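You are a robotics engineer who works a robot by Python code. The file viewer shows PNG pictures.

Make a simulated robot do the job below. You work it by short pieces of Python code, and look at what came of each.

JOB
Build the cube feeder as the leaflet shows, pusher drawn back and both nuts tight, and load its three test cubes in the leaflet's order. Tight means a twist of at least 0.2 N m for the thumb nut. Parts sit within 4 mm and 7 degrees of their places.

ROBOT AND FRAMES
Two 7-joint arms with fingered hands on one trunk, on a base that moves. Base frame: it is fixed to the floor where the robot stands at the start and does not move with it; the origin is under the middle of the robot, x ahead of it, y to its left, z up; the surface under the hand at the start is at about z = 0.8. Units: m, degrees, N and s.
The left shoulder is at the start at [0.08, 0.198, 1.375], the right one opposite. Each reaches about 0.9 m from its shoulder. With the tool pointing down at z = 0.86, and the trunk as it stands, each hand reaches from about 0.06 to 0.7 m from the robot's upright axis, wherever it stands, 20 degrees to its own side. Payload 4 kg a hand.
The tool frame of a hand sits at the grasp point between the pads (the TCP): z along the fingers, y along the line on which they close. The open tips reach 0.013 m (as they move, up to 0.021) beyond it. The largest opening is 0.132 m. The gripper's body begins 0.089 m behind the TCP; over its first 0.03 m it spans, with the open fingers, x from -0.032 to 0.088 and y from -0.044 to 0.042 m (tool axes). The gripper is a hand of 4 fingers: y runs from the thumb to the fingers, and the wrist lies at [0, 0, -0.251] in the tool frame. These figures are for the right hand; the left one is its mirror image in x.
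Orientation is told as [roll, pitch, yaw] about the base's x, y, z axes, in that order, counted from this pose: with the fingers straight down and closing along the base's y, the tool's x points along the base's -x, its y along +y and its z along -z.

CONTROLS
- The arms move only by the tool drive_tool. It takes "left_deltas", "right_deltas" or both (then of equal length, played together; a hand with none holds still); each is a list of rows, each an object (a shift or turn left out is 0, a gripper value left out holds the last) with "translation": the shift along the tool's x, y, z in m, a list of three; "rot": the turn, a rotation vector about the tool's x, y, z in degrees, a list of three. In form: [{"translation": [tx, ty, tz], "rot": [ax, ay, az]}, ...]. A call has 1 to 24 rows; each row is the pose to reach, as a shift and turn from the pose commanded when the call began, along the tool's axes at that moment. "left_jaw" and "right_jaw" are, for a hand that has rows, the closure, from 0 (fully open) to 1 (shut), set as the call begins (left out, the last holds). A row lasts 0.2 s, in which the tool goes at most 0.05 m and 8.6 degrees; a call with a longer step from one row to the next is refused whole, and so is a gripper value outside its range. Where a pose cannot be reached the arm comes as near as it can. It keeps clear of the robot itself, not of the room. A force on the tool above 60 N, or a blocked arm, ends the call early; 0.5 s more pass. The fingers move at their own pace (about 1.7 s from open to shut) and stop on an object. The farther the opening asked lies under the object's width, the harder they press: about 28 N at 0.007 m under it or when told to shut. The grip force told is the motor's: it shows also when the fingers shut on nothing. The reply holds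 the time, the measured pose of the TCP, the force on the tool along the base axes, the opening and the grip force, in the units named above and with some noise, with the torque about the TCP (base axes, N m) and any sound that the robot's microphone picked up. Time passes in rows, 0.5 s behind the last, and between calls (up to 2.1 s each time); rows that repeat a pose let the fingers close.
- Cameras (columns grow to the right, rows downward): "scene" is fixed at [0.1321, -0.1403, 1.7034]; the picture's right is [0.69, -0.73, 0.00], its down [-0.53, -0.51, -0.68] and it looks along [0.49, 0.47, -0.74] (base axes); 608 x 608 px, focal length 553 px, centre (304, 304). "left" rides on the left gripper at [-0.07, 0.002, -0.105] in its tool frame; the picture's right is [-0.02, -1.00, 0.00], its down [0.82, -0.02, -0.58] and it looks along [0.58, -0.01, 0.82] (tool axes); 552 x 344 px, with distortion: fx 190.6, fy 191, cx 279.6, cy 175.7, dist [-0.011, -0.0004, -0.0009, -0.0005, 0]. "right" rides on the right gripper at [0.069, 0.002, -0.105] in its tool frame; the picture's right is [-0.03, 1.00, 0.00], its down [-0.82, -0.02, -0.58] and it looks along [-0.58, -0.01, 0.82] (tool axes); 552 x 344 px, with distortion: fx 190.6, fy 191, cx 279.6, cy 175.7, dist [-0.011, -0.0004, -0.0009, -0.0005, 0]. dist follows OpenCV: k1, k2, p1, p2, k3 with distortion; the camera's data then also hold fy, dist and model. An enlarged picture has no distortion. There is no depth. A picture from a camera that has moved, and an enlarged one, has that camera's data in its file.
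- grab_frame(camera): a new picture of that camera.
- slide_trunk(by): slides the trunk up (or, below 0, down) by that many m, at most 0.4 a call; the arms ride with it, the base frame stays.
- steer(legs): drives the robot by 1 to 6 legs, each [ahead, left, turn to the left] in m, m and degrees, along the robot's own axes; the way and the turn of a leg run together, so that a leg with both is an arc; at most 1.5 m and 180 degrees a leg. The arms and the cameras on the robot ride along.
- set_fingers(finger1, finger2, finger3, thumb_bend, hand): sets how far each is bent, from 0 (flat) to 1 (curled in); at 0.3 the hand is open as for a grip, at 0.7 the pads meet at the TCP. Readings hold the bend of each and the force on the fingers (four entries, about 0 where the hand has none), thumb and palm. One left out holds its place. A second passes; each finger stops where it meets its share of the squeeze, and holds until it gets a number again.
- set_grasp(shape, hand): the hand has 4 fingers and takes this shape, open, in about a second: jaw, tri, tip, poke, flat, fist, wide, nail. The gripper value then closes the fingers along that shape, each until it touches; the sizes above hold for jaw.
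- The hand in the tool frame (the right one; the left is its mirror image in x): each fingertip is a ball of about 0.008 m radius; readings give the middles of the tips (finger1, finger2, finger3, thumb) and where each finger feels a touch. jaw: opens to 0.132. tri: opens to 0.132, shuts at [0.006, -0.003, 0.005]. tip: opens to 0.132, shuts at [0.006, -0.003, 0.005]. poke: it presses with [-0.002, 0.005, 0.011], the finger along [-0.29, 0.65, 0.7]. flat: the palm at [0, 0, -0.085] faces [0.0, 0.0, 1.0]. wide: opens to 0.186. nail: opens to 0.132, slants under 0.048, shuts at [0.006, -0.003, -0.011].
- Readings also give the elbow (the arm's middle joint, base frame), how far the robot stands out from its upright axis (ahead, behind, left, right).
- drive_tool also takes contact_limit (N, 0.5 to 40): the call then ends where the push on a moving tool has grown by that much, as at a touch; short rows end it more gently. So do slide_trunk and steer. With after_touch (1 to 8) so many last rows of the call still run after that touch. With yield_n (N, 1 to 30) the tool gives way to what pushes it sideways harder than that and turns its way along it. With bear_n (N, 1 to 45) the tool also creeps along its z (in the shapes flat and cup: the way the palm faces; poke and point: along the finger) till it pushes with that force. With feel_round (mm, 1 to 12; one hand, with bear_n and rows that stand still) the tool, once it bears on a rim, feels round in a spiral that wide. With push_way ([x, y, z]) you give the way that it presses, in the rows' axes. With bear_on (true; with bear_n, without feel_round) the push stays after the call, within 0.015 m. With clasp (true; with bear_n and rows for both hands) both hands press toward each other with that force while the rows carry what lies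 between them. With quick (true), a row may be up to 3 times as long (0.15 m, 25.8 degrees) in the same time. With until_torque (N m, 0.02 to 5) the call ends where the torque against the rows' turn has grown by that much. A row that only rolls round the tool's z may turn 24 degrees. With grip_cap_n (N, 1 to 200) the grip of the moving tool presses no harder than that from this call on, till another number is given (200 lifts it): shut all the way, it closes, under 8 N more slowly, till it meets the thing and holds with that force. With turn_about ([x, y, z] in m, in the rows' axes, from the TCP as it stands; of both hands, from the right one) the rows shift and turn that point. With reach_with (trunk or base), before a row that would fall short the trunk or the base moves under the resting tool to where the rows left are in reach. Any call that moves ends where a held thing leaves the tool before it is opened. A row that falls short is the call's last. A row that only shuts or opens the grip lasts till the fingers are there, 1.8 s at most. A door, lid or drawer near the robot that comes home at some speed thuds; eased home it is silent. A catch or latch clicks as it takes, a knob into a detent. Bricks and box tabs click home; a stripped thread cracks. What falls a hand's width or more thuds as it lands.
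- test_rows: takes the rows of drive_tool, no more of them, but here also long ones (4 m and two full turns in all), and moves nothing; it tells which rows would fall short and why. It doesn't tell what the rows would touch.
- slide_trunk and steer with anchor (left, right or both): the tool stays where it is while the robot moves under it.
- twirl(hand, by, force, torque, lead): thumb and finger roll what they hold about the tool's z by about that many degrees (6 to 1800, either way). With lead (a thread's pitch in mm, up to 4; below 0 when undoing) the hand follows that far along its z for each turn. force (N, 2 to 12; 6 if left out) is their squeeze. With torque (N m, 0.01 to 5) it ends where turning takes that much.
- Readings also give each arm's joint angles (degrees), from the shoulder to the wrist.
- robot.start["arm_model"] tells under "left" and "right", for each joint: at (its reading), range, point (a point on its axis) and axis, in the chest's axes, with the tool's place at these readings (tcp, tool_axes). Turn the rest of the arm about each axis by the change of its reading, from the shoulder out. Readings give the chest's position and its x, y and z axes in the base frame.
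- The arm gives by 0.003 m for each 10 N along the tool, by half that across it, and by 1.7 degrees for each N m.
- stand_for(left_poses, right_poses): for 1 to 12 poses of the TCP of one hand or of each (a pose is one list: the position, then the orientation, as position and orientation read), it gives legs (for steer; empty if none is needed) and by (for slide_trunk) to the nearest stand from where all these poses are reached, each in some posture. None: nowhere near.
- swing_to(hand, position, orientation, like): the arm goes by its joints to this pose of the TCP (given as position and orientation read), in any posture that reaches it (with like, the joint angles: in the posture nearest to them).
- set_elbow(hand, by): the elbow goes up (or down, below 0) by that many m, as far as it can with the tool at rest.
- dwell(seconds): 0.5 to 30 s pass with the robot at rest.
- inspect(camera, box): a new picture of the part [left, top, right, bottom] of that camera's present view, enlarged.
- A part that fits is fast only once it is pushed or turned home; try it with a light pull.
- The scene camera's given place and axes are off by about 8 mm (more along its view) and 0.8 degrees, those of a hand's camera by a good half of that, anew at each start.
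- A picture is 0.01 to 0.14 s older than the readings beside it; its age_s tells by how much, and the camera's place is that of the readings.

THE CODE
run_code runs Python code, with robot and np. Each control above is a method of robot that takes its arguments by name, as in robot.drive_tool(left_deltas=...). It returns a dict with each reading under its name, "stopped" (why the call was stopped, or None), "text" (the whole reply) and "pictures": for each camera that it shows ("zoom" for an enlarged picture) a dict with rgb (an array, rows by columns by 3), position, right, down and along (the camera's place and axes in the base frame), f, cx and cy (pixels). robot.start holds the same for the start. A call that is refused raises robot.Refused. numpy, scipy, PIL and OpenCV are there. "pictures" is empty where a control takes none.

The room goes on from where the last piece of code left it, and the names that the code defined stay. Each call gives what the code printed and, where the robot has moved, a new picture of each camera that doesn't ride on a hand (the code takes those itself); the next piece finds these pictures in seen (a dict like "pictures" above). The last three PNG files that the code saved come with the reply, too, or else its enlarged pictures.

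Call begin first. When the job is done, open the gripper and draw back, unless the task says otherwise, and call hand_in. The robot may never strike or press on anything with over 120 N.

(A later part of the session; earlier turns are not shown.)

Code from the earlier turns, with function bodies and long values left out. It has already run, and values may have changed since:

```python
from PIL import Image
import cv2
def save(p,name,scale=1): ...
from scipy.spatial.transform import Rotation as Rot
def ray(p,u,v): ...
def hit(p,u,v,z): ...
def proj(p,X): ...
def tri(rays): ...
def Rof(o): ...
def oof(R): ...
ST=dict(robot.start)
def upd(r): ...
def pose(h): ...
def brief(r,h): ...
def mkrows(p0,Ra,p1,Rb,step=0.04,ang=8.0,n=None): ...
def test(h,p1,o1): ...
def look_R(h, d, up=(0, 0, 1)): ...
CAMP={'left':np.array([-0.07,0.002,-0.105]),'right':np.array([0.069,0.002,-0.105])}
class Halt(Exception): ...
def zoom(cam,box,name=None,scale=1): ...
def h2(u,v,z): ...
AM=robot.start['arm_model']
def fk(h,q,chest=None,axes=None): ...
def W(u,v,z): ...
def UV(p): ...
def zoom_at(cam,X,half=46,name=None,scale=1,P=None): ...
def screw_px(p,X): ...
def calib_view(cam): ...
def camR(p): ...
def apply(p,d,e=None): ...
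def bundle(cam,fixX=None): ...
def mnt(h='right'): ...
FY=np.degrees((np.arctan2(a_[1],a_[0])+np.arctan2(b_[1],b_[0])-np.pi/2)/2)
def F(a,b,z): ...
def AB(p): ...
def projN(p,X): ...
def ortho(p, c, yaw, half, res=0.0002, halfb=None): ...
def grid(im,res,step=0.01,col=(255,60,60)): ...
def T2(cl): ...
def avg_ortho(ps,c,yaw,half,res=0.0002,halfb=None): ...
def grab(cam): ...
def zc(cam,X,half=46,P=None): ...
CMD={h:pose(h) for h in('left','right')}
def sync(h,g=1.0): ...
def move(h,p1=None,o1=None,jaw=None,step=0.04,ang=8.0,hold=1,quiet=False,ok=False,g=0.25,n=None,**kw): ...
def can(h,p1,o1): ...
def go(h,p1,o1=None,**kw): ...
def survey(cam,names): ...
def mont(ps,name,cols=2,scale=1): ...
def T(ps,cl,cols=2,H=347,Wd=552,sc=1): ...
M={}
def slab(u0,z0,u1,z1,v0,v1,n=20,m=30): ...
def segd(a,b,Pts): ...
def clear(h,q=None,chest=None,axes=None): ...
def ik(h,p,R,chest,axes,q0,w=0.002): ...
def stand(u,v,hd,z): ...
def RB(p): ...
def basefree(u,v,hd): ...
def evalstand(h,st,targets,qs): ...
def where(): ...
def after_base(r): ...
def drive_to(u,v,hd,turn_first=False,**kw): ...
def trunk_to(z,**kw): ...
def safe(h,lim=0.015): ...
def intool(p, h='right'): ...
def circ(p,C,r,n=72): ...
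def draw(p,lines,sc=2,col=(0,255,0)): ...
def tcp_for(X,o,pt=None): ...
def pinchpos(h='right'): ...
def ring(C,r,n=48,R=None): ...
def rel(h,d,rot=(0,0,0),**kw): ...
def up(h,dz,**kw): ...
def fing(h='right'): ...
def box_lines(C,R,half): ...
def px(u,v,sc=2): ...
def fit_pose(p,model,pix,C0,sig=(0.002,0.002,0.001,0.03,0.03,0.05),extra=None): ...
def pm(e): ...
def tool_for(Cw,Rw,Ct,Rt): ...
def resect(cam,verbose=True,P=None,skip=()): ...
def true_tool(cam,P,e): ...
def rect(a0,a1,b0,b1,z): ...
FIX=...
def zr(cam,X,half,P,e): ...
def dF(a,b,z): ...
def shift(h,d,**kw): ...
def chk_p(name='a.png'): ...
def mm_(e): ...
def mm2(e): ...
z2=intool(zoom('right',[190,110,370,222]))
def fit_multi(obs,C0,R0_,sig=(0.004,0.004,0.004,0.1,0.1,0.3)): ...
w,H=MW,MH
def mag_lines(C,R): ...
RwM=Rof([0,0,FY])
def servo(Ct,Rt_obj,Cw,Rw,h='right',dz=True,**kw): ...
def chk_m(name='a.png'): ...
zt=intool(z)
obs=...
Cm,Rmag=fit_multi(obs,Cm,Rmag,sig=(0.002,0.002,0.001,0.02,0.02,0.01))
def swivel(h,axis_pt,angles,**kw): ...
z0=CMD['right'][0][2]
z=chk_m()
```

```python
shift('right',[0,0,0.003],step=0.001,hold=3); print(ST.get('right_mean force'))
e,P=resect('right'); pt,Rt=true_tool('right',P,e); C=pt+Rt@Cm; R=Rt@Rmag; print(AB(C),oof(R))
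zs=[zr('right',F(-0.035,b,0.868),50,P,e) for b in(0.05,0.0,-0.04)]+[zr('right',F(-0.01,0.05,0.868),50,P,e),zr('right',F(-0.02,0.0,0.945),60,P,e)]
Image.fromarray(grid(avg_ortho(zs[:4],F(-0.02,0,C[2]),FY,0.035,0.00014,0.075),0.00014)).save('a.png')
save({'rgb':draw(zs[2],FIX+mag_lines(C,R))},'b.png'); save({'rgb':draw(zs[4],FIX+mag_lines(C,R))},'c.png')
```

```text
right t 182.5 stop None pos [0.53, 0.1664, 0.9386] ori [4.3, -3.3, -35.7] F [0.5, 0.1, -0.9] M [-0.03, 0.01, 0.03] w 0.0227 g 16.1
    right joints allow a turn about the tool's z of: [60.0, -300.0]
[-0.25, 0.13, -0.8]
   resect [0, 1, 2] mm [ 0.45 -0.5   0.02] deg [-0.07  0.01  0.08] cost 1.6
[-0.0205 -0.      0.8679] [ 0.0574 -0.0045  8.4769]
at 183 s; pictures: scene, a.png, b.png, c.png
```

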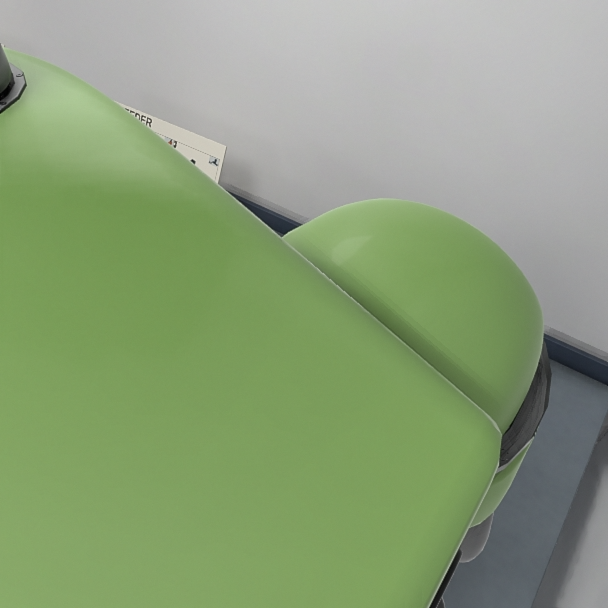

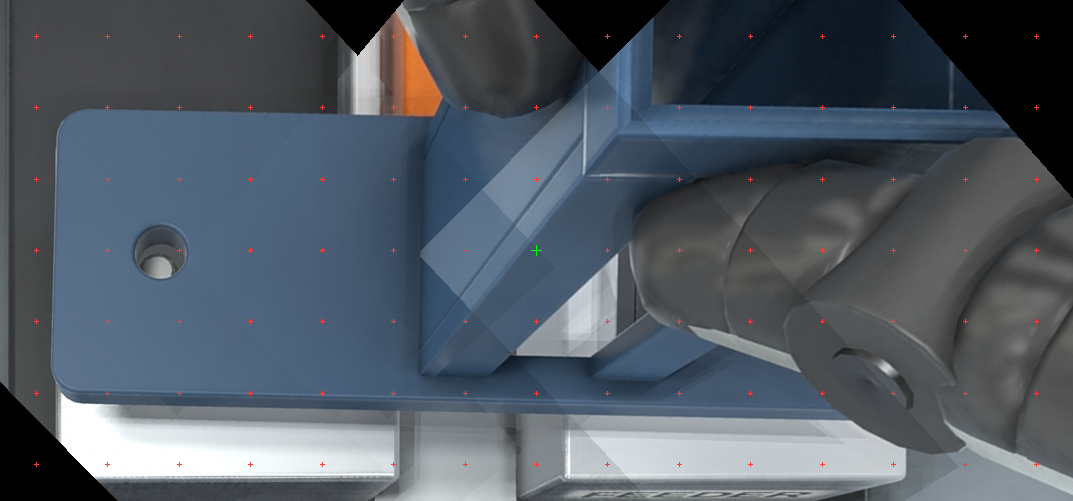

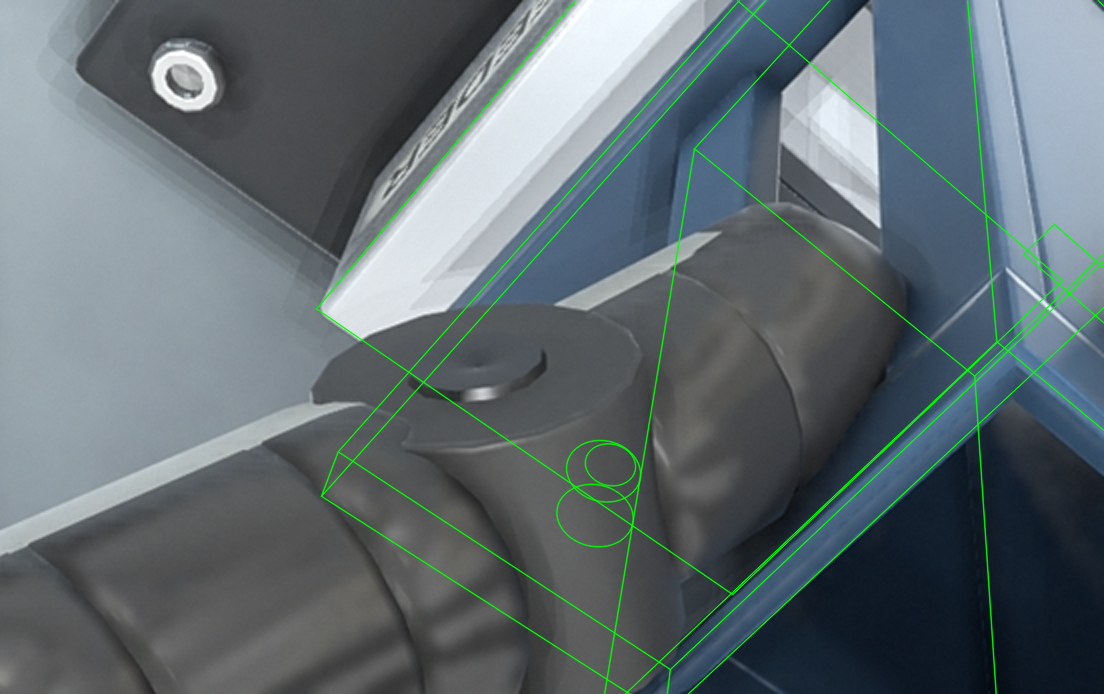

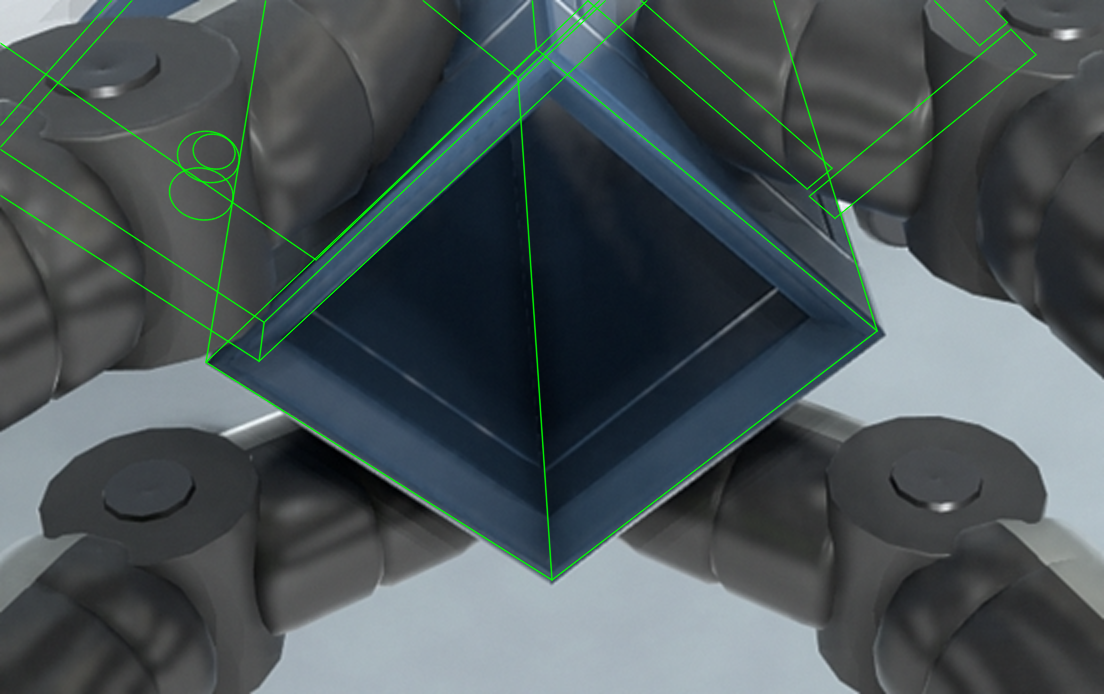

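```python
def upd_mag(holeAB,dyaw):
    global Cm,Rmag
    Rn=Rot.from_euler('z',dyaw,degrees=True).as_matrix()@R; hole=F(holeAB[0],holeAB[1],(C+R@[0,0.053,0])[2]); Cn=hole-Rn@[0,0.053,0]
    Cm=Rt.T@(Cn-pt); Rmag=Rt.T@Rn
def ortho_m(name='a.png'):
    global e,P,pt,Rt,C,R
    e,P=resect('right'); pt,Rt=true_tool('right',P,e); C=pt+Rt@Cm; R=Rt@Rmag; print(AB(C),oof(R))
    zs=[zr('right',F(-0.035,b,C[2]),50,P,e) for b in(0.05,0.0,-0.04)]+[zr('right',F(-0.01,0.05,C[2]),50,P,e)]
    im=grid(avg_ortho(zs,F(-0.02,0,C[2]),FY,0.035,0.00014,0.075),0.00014)
    cv2.circle(im,(round(536-53/0.14),250),round(3.65/0.14),(0,255,0),1)
    Image.fromarray(im).save(name)
upd_mag((-0.0202,0.0525),-1.36-(oof(R)[2]-FY))
servo(Cm,Rmag,F(-0.02,0,0.868),RwM,contact_limit=3)
ortho_m()
```

```text
resect [0, 1, 2] mm [ 0.38 -0.57 -0.05] deg [-0.05 -0.01  0.06] cost 1.0
   obj [-0.0215 -0.0005  0.8678] [ 0.08 -0.03  7.23] err mm [1.4 0.9 0.2]
   resect [0, 1, 2] mm [0.74 0.12 0.63] deg [-0.06 -0.01  0.06] cost 2.4
[-0.0196  0.0004  0.8679] [-0.0337  0.0182  8.5542]
at 184 s; pictures: scene, a.png
```

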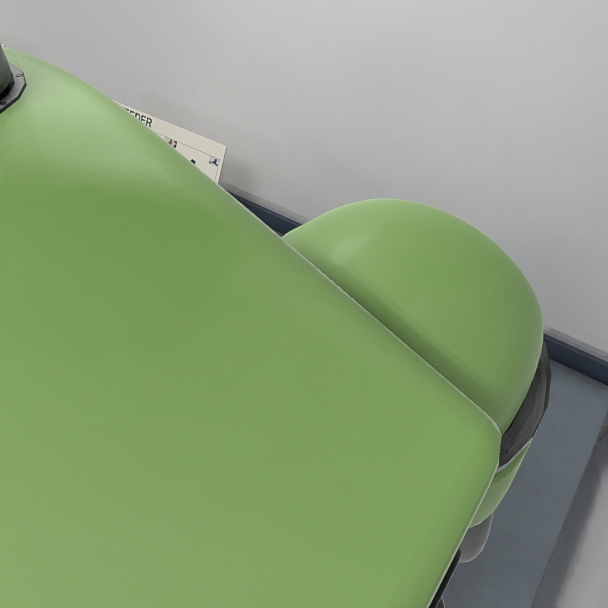

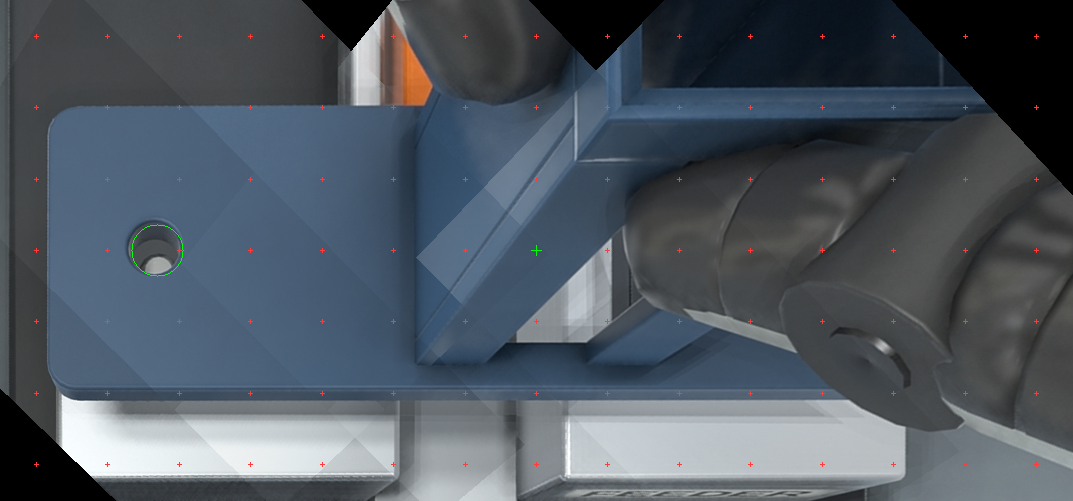

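```python
shift('right',dF(-0.0005,-0.0004,0),hold=2,quiet=True)
r=shift('right',[0,0,-0.012],step=0.001,hold=2,contact_limit=3,ok=True); print(ST.get('right_mean force'))
z=chk_m()
```

```text
right t 187.4 stop None pos [0.532, 0.1672, 0.926] ori [4.2, -3.3, -34.3] F [0.8, 0.9, -1.0] M [0.01, 0.0, -0.01] w 0.0227 g 16.5
    right joints allow a turn about the tool's z of: [60.0, -300.0]
[-0.31, 0.32, -0.74]
   resect [0, 1, 2] mm [0.89 0.41 0.3 ] deg [-0.02 -0.02  0.04] cost 1.6
holes [-0.0198  0.052   0.8475] [-0.0199 -0.054   0.8475] [0.01 0.06 8.56]
at 187 s; pictures: scene, a.png
```

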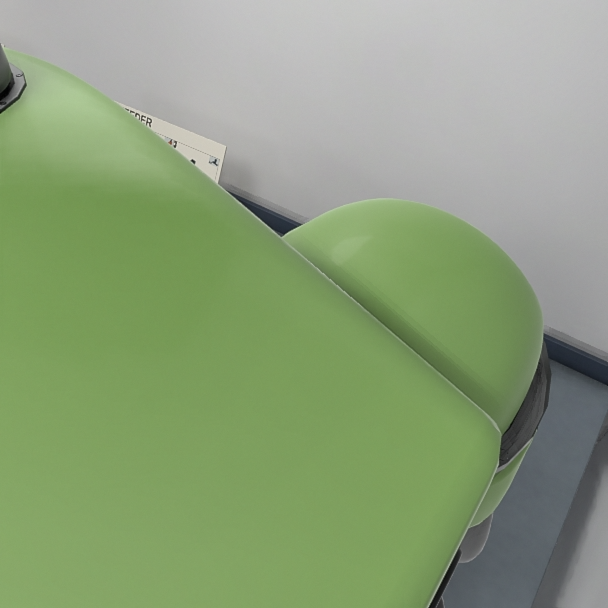

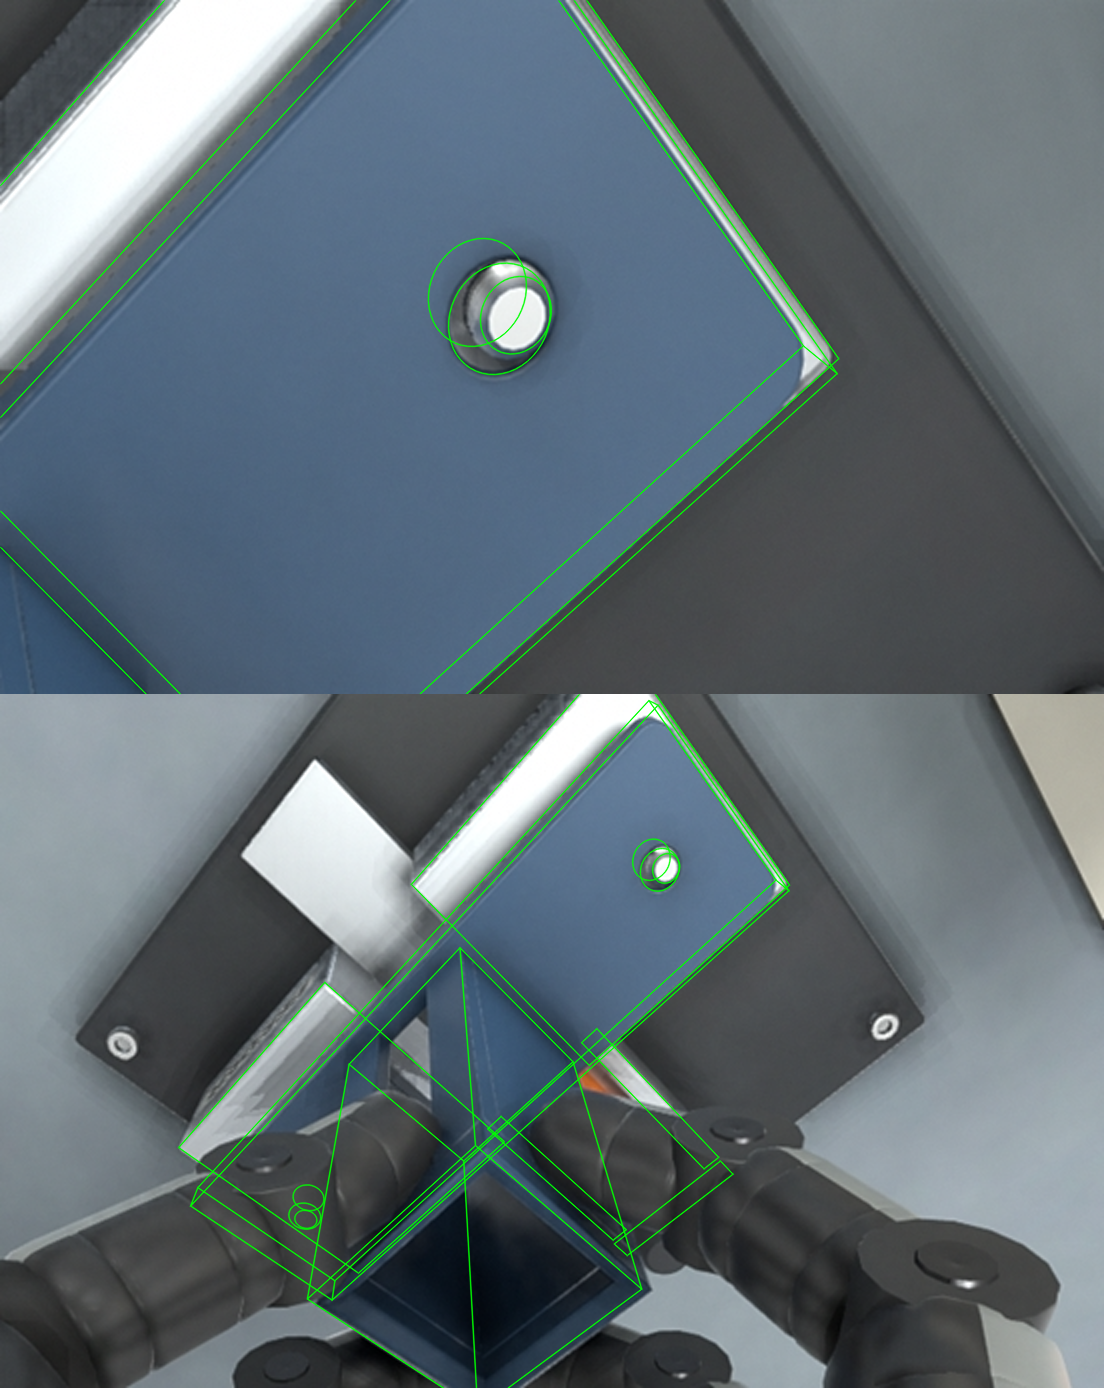

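```python
shift('right',dF(0,0.0005,-0.007),step=0.002,hold=1,contact_limit=4,ok=True,quiet=True)
r=shift('right',[0,0,-0.008],step=0.001,hold=0,contact_limit=4,ok=True)
upd(robot.dwell(seconds=0.6)); print(ST.get('right_mean force'))
z=chk_m('b.png')
e,P=resect('right'); pt,Rt=true_tool('right',P,e); zb=(pt+Rt@Cm)[2]-0.008; print('plate bottom',zb)
if zb<0.8395:
    move('right',jaw=0.58,hold=5,g=0); fing()
    up('right',0.05,step=0.008,hold=2,contact_limit=4)
    go('right',F(-0.02,0,0.985),(0,0,FY),jaw=0.2,hold=4); safe('right')
    e,P=resect('right'); z=zr('right',F(-0.01,0.0,0.85),90,P,e); save(z,'a.png',2)
```

```text
right t 190.8 stop stopped in row 8 (right hand): the force on the tool changed by as much as was asked; the commanded pose now lies on the row's line, as far along as the tool got pos [0.5311, 0.1666, 0.9155] ori [4.2, -3.3, -34.4] F [0.8, -0.8, 0.3] M [-0.02, 0.01, 0.0] w 0.0227 g 17.8
    right joints allow a turn about the tool's z of: [60.0, -300.0] | stopped in row 8 (right hand): the force on the tool changed by as much as was asked; the commanded pose now lies on the row's line, as far along as the tool got
[0.25, -0.39, 0.15]
   resect [0, 2] mm [-0.29 -0.22 -0.82] deg [-0.01  0.03 -0.02] cost 0.9
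holes [-0.02    0.0532  0.8374] [-0.0201 -0.0528  0.8374] [0.01 0.07 8.54]
   resect [0, 2] mm [-0.29 -0.22 -0.82] deg [-0.01  0.03 -0.01] cost 0.9
plate bottom 0.8373861664766601
right t 193.8 stop None pos [0.5307, 0.1667, 0.9154] ori [4.2, -3.3, -34.4] F [-0.6, 1.1, 0.9] M [0.01, -0.02, 0.0] w 0.0556 g 0.1
    right joints allow a turn about the tool's z of: [60.0, -300.0]
   fingers [0.1, 0.1, 0.1, 0.0, 0.0, 0.1] [0.53, 0.53, 0.53, 0.53] [[0.0177, 0.0362, 0.0043], [-0.0187, 0.0351, 0.0052], [-0.0174, -0.0364, 0.0048], [0.019, -0.0341, 0.0049]] w 0.0556 g 0.1
right t 196.6 stop None pos [0.5309, 0.1681, 0.9645] ori [4.2, -3.3, -34.4] F [-0.5, -0.2, 0.7] M [-0.02, -0.03, 0.03] w 0.0556 g 0.0
    right joints allow a turn about the tool's z of: [80.0, -300.0]
right t 198.6 stop None pos [0.53, 0.1655, 0.9851] ori [-0.1, -0.2, 8.9] F [0.1, -0.7, 0.2] M [0.0, 0.01, -0.03] w 0.1041 g 0.0
    right joints allow a turn about the tool's z of: [120.0, -250.0]
   clear 0.069 0.355 0.139 q [-32.3, -26.1, 58.4, 82.9, 114.8, 153.8, 56.9] chest z 1.414
   resect [0, 1, 2, 3] mm [ 1.51 -0.36 -0.83] deg [-0.05 -0.   -0.  ] cost 4.5
at 199 s; pictures: scene, b.png, a.png
```

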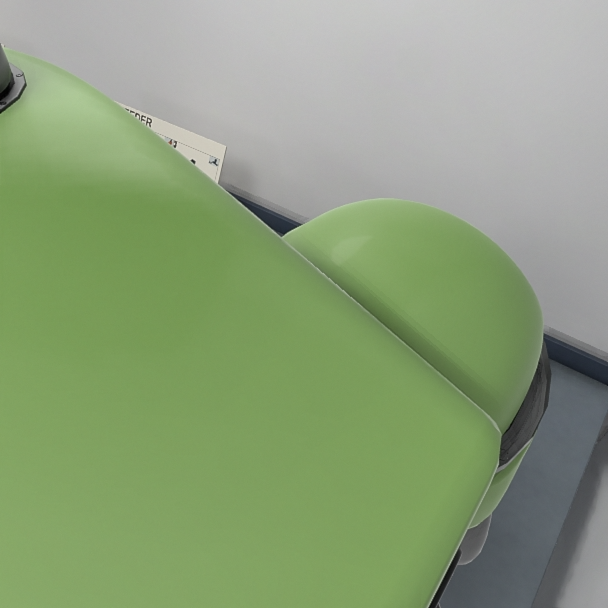

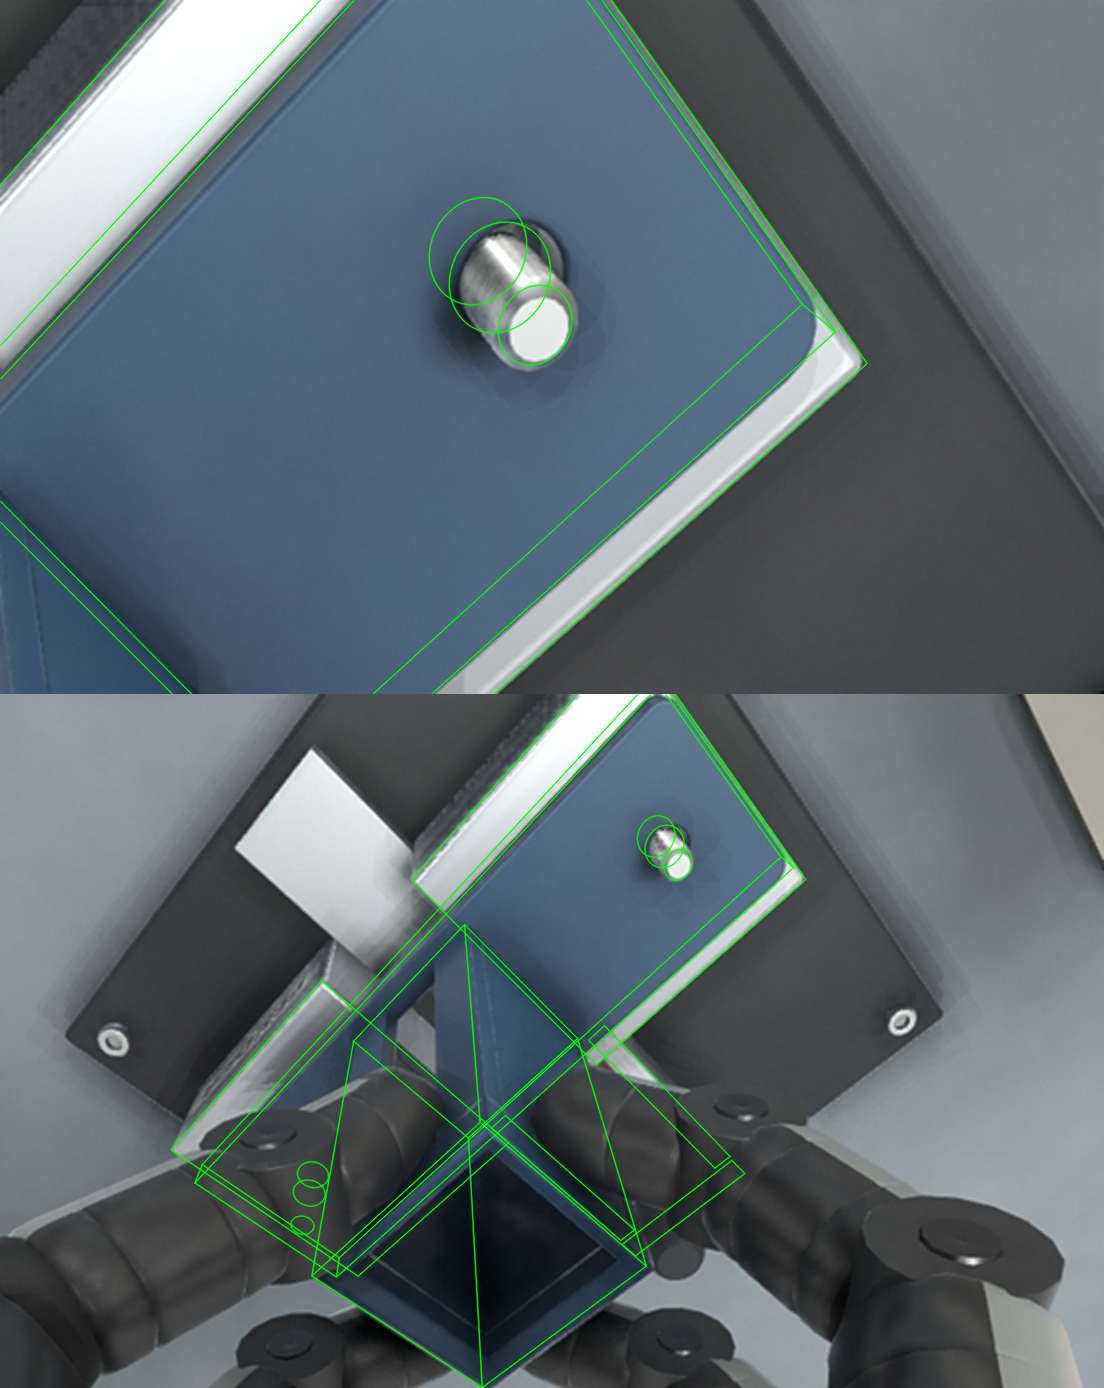

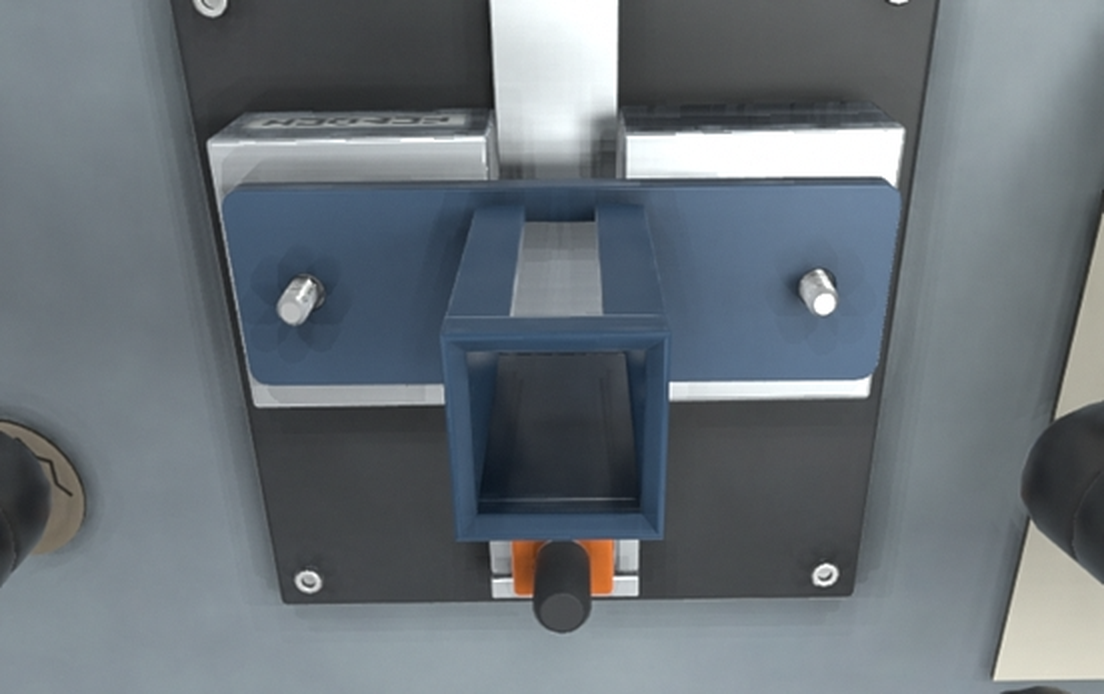

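```python
go('right',W(0.55,0.05,1.02),(0,0,FY),quiet=True)
upd(robot.set_grasp(shape='tip',hand='right'))
go('right',W(0.47,0.10,1.0),(0,0,FY-70),jaw=0.75,hold=4); safe('right'); fing()
Pown=intool(grab('right'))
# left camera: look at the right hand
tgt=CMD['right'][0]+[0,0,0.05]
for c in [W(0.36,0.50,1.06),W(0.33,0.47,1.08)]:
  for upv in [(0,0,1),(0,0,-1),(1,0,0),(-1,0,0)]:
    R_=look_R('left',tgt-c,upv); p_=c-R_@CAMP['left']; print(UV(p_),oof(R_),can('left',p_,R_))
```

```text
right t 203.3 stop None pos [0.4495, 0.1685, 1.0008] ori [0.3, 0.3, -61.4] F [0.8, -0.1, -0.4] M [-0.03, -0.01, 0.01] w 0.0345 g 0.2
    right joints allow a turn about the tool's z of: [40.0, -320.0]
   clear 0.105 0.435 0.109 q [-43.3, -36.7, 59.7, 95.5, 105.1, 164.7, 128.2] chest z 1.414
   fingers [0.0, 0.1, 0.0, 0.0, 0.0, 0.1] [0.6, 0.6, 0.6, 0.59] [[0.0178, 0.0243, 0.0047], [-0.0184, 0.0231, 0.005], [-0.0185, -0.0241, 0.0053], [0.0188, -0.026, 0.0052]] w 0.0345 g 0.2
NO: left hand would fall short: row 4, 5, 6, 7, 8, 9, 10 (row 4: joint 3, 6 at its end (1 is at the shoulder); short by 0.029 m and 13.0 degrees; the last pose is in reach with the trunk moved by -0.05 m; with reach_with the robot looks for a place from which the rows are in reach)
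left fingertips at the last pose, as now bent (base frame): [[0.395, 0.467, 1.078], [0.404, 0.449, 1.048], [0.268, 0.389, 1.048], [0.26, 0.407, 1.078]]
[0.3915 0.3778 1.0605] [180.     -56.0804 113.9588] False
NO: left hand would fall short: row 4, 5, 6, 7, 8, 9, 10 (row 4: joint 3, 6 at its end (1 is at the shoulder); short by 0.029 m and 7.0 degrees; the last pose is in reach with the trunk moved by -0.5 m; with reach_with the robot looks for a place from which the rows are in reach)
left fingertips at the last pose, as now bent (base frame): [[0.263, 0.41, 1.036], [0.272, 0.39, 1.064], [0.407, 0.45, 1.065], [0.399, 0.47, 1.036]]
[0.3953 0.379  1.0535] [ -0.      53.3747 113.9588] False
NO: left hand would fall short: row 4, 5, 6, 7, 8, 9, 10 (row 4: joint 3, 6 at its end (1 is at the shoulder); short by 0.028 m and 8.0 degrees; the last pose is in reach with the trunk moved by -0.25 m; with reach_with the robot looks for a place from which the rows are in reach)
left fingertips at the last pose, as now bent (base frame): [[0.349, 0.449, 0.985], [0.33, 0.418, 0.984], [0.33, 0.414, 1.132], [0.349, 0.445, 1.133]]
[0.3968 0.3793 1.0591] [-89.2424  -1.2718  59.2157] False
NO: left hand would fall short: row 4, 5, 6, 7, 8, 9, 10 (row 4: joint 3, 6 at its end (1 is at the shoulder); short by 0.03 m and 13.0 degrees; the last pose is in reach with the trunk moved by -0.35 m; with reach_with the robot looks for a place from which the rows are in reach)
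left fingertips at the last pose, as now bent (base frame): [[0.31, 0.428, 1.128], [0.345, 0.421, 1.128], [0.346, 0.425, 0.98], [0.31, 0.432, 0.98]]
[0.39   0.3775 1.055 ] [ 88.5484  -0.2906 168.6829] False
NO: left hand would fall short: row 4, 5, 6, 7, 8, 9, 10 (row 4: joint 1, 3, 6 at its end (1 is at the shoulder); short by 0.035 m and 14.0 degrees; another posture of the arm reaches the last pose; with reach_with the robot looks for a place from which the rows are in reach)
left fingertips at the last pose, as now bent (base frame): [[0.378, 0.444, 1.092], [0.387, 0.427, 1.061], [0.258, 0.355, 1.06], [0.249, 0.371, 1.091]]
[0.3727 0.3514 1.074 ] [180.     -59.0342 119.3056] False
NO: left hand would fall short: row 4, 5, 6, 7, 8, 9, 10 (row 4: joint 3, 6 at its end (1 is at the shoulder); short by 0.035 m and 10.0 degrees; the last pose is in reach with the trunk moved by -0.6 m; with reach_with the robot looks for a place from which the rows are in reach)
left fingertips at the last pose, as now bent (base frame): [[0.251, 0.376, 1.049], [0.262, 0.356, 1.077], [0.391, 0.428, 1.077], [0.38, 0.448, 1.05]]
[0.3763 0.3533 1.0671] [  0.      50.4209 119.3056] False
NO: left hand would fall short: row 4, 5, 6, 7, 8, 9, 10 (row 4: joint 3, 6 at its end (1 is at the shoulder); short by 0.033 m and 8.0 degrees; no clear posture reaches the last pose from here; it does with the base -0.071 m ahead and 0.071 to the left; it does with the tool turned by [-6.0, -13.0, -1.0] degrees about the base axes; with reach_with the robot looks for a place from which the rows are in reach)
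left fingertips at the last pose, as now bent (base frame): [[0.333, 0.426, 1.0], [0.317, 0.394, 0.997], [0.317, 0.381, 1.144], [0.332, 0.413, 1.147]]
[0.3777 0.3534 1.0727] [-87.8698  -4.4535  64.4045] False
NO: left hand would fall short: row 3, 4, 5, 6, 7, 8, 9, 10 (row 3: joint 3, 6 at its end (1 is at the shoulder); short by 0.005 m and 2.0 degrees; the last pose is in reach with the trunk moved by -0.35 m; with reach_with the robot looks for a place from which the rows are in reach)
left fingertips at the last pose, as now bent (base frame): [[0.296, 0.393, 1.141], [0.331, 0.389, 1.141], [0.332, 0.402, 0.994], [0.296, 0.406, 0.994]]
[0.3712 0.3513 1.0684] [ 85.0916  -0.5202 173.9647] False
at 203 s; pictures: scene
```

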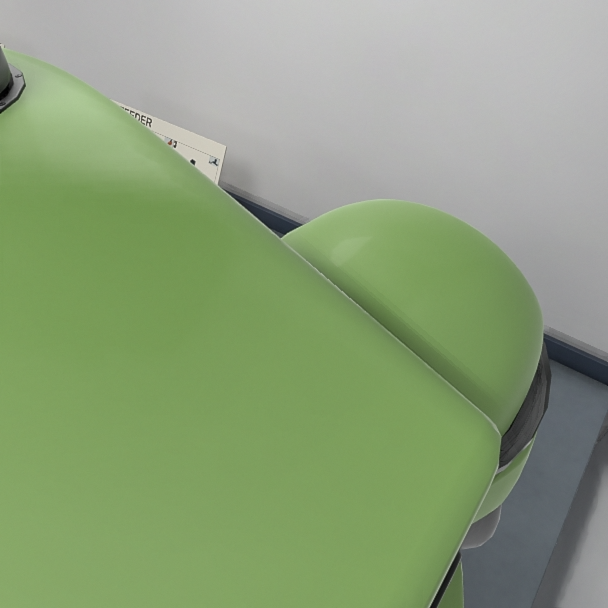

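```python
def plane_view(p,x,res=0.00025):
    ys=np.arange(-0.075,0.075,res); zs=np.arange(-0.095,0.02,res); Y,Z=np.meshgrid(ys,zs)
    uv=projN(p,np.stack([np.full_like(Y,x),Y,Z],-1)).astype(np.float32); im=cv2.remap(p['rgb'],uv[...,0],uv[...,1],cv2.INTER_CUBIC)
    im=np.clip(im*1.5,0,255).astype(np.uint8)
    for y in np.arange(-0.07,0.071,0.01):
        for z in np.arange(-0.09,0.011,0.01):
            cv2.drawMarker(im,(int(round((y+0.075)/res)),int(round((z+0.095)/res))),(0,255,0) if abs(y)<1e-6 or abs(z)<1e-6 else (255,60,60),cv2.MARKER_CROSS,5,1)
    return im
mont([plane_view(Pown,0.018),plane_view(Pown,0.028)],'a.png',cols=1,scale=1.5)
C_,Ax_=np.array(ST['chest position']),np.array(ST['chest axes'])
lo,hi=np.array(AM['left']['range']).T
for c in [W(0.34,0.28,0.92),W(0.32,0.20,0.92),W(0.36,0.34,0.92),W(0.30,0.10,0.92)]:
    for tilt in(0,15):
        d=F(-0.02,0,0.86)-c; d/=np.linalg.norm(d); d[2]-=np.tan(np.radians(tilt))
        R_=look_R('left',d,(0,0,-1)); p_=c-R_@CAMP['left']
        best=None
        for q0 in [ST['left_joint angles'],(0,-40,60,80,100,-120,0),(-40,-40,60,80,-100,120,0),(60,-40,60,80,0,-90,0),(30,-40,60,80,0,90,0)]:
            q,e_=ik('left',p_,R_,C_,Ax_,np.array(q0,float)); mg=np.minimum(q-lo,hi-q).min()
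            if e_<1: print(UV(c),tilt,UV(p_).round(3),oof(R_).round(0),q.round(0),round(mg),clear('left',q)[0].min())
```

```text
[0.34 0.28 0.92] 0 [0.431 0.198 0.891] [  0.  43. 146.] [  18.  -66.   25.  114.   63.  -69. -151.] 0 0.062
[0.34 0.28 0.92] 0 [0.431 0.198 0.891] [  0.  43. 146.] [  18.  -66.   25.  114.   63.  -69. -151.] 0 0.062
[0.34 0.28 0.92] 0 [0.431 0.198 0.891] [  0.  43. 146.] [  18.  -66.   25.  114.   63.  -69. -151.] 0 0.062
[0.34 0.28 0.92] 0 [0.431 0.198 0.891] [  0.  43. 146.] [  18.  -66.   25.  114.   63.  -69. -151.] 0 0.062
[0.34 0.28 0.92] 15 [0.423 0.205 0.862] [  0.  29. 146.] [  -9.  -66.   33.  110.   36.  -63. -115.] 0 0.053
[0.34 0.28 0.92] 15 [0.423 0.205 0.862] [  0.  29. 146.] [  -9.  -66.   33.  110.   36.  -63. -115.] 0 0.053
[0.34 0.28 0.92] 15 [0.423 0.205 0.862] [  0.  29. 146.] [  -9.  -66.   33.  110.   36.  -63. -115.] 0 0.053
[0.34 0.28 0.92] 15 [0.423 0.205 0.862] [  0.  29. 146.] [  -9.  -66.   33.  110.   36.  -63. -115.] 0 0.053
[0.32 0.2  0.92] 0 [0.43  0.147 0.888] [  0.  42. 162.] [ 104.  -66.  -13.  135.   63. -104.  161.] 0 0.073
[0.32 0.2  0.92] 0 [0.43  0.147 0.888] [  0.  42. 162.] [-76. -64.  32. 109. -21. -63.  -7.] 2 0.073
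[0.32 0.2  0.92] 0 [0.43  0.147 0.888] [  0.  42. 162.] [-76. -66.  36. 107. -22. -63.  -7.] 0 0.073
[0.32 0.2  0.92] 15 [0.42  0.152 0.86 ] [  0.  28. 162.] [-60. -61.  36. 106.   1. -69. -31.] 5 0.065
[0.32 0.2  0.92] 15 [0.42  0.152 0.86 ] [  0.  28. 162.] [-60. -66.  44. 101.   0. -66. -31.] 0 0.065
[0.32 0.2  0.92] 15 [0.42  0.152 0.86 ] [  0.  28. 162.] [-60. -66.  44. 101.   0. -66. -31.] 0 0.065
[0.36 0.34 0.92] 0 [0.435 0.242 0.893] [ -0.  44. 135.] [  50.  -66.   44.   99.   78. -109. -163.] 0 0.056
[0.36 0.34 0.92] 0 [0.435 0.242 0.893] [ -0.  44. 135.] [  50.  -66.   44.   99.   78. -109. -163.] 0 0.056
[0.36 0.34 0.92] 15 [0.429 0.25  0.864] [  0.  30. 135.] [  29.  -66.   43.  102.   58.  -91. -152.] 0 0.047
[0.36 0.34 0.92] 15 [0.429 0.25  0.864] [  0.  30. 135.] [  29.  -66.   43.  102.   58.  -91. -152.] 0 0.047
[0.36 0.34 0.92] 15 [0.429 0.25  0.864] [  0.  30. 135.] [  29.  -66.   43.  102.   58.  -91. -152.] 0 0.047
[0.3  0.1  0.92] 0 [0.422 0.095 0.887] [   0.   41. -175.] [ -91.  -49.   44.   91.   -9. -104.   33.] 16 0.112
[0.3  0.1  0.92] 0 [0.422 0.095 0.887] [   0.   41. -175.] [ -91.  -54.   54.   84.  -10. -101.   34.] 12 0.112
[0.3  0.1  0.92] 15 [0.41  0.095 0.859] [   0.   27. -175.] [-80. -48.  43.  92.   3. -98.  20.] 18 0.107
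[0.3  0.1  0.92] 15 [0.41  0.095 0.859] [   0.   27. -175.] [-80. -55.  56.  83.   1. -94.  19.] 11 0.107
[0.3  0.1  0.92] 15 [0.41  0.095 0.859] [   0.   27. -175.] [-80. -66.  76.  66.  -3. -86.  20.] 0 0.107
at 203 s; pictures: a.png
```

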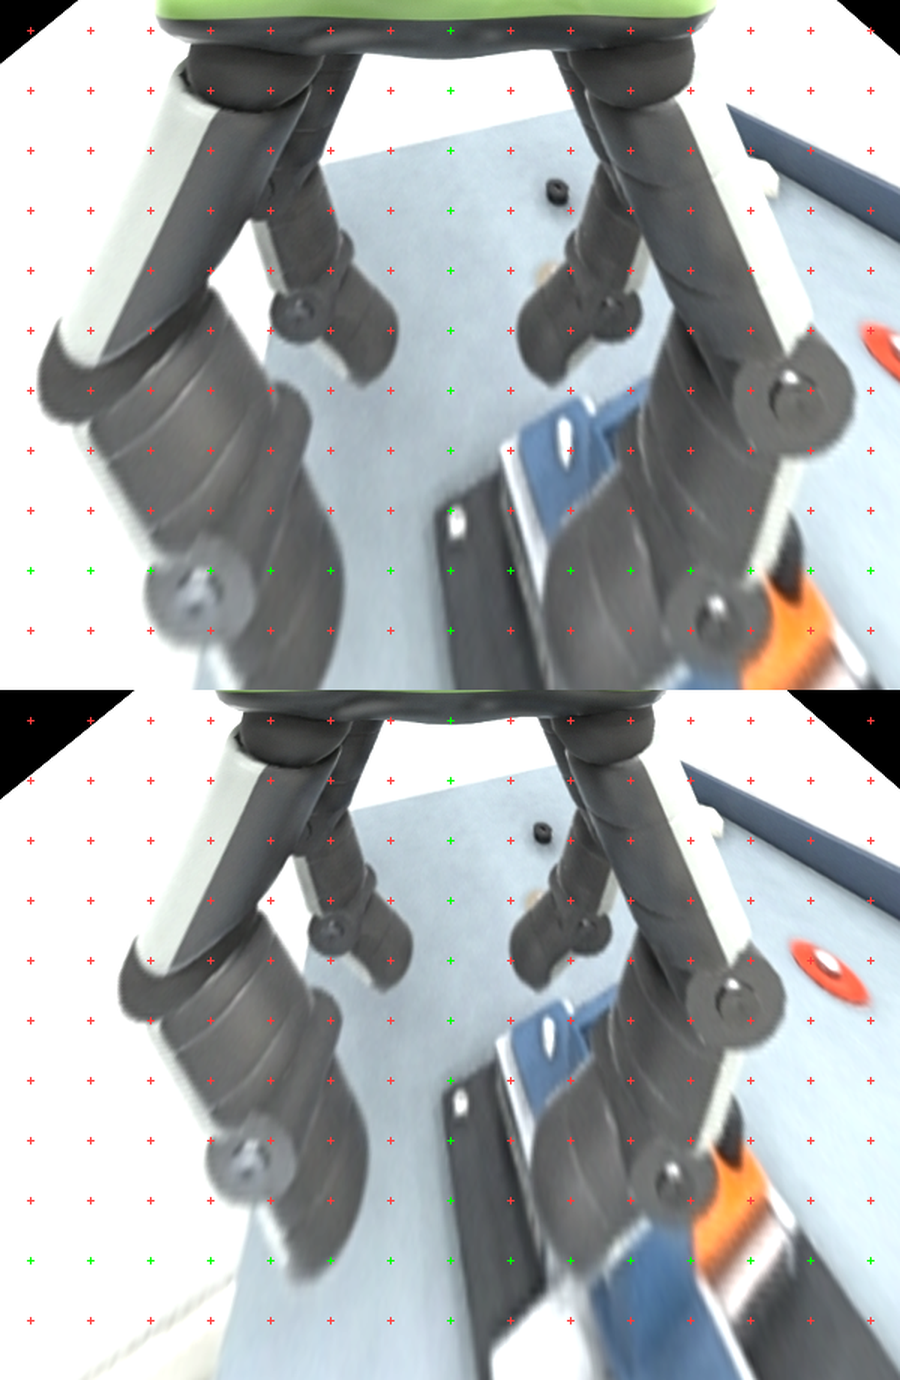

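```python
PINCH2=np.array([-0.018,0,0.005])
go('right',W(0.55,0.03,1.0),(0,0,FY+10),quiet=True)
go('right',W(0.64,-0.12,0.98),(0,0,FY+90),quiet=True); safe('right')
N2=M['nut2'].copy(); o=(0,0,FY+90)
go('right',tcp_for(N2+[0,0,0.04],o,PINCH2),o,jaw=0.66,step=0.02,hold=3); safe('right')
P=grab('right'); z=zc('right',N2,46,P); 
def bright(im,g=2.0): return np.clip(im.astype(float)*g,0,255).astype(np.uint8)
mont([bright(draw(z,[ring(N2,0.0127)]),1.6),bright(grid(ortho(z,N2,FY,0.017,0.00005)[0],0.00005,0.005),1.6)],'a.png',cols=1); save(P,'b.png',2)
```

```text
clear 0.262 0.264 0.109 q [3.6, -30.2, 84.8, 48.2, 133.7, 129.2, -50.3] chest z 1.4121
right t 210.8 stop None pos [0.6796, -0.0575, 0.861] ori [0.2, 0.0, 98.6] F [-0.4, -0.3, 0.0] M [-0.03, -0.02, 0.0] w 0.0461 g 0.1
    right joints allow a turn about the tool's z of: [220.0, -130.0]
   clear 0.297 0.242 0.069 q [9.0, -15.2, 60.9, 42.5, 146.1, 107.0, -43.1] chest z 1.4121
at 211 s; pictures: scene, a.png, b.png
```

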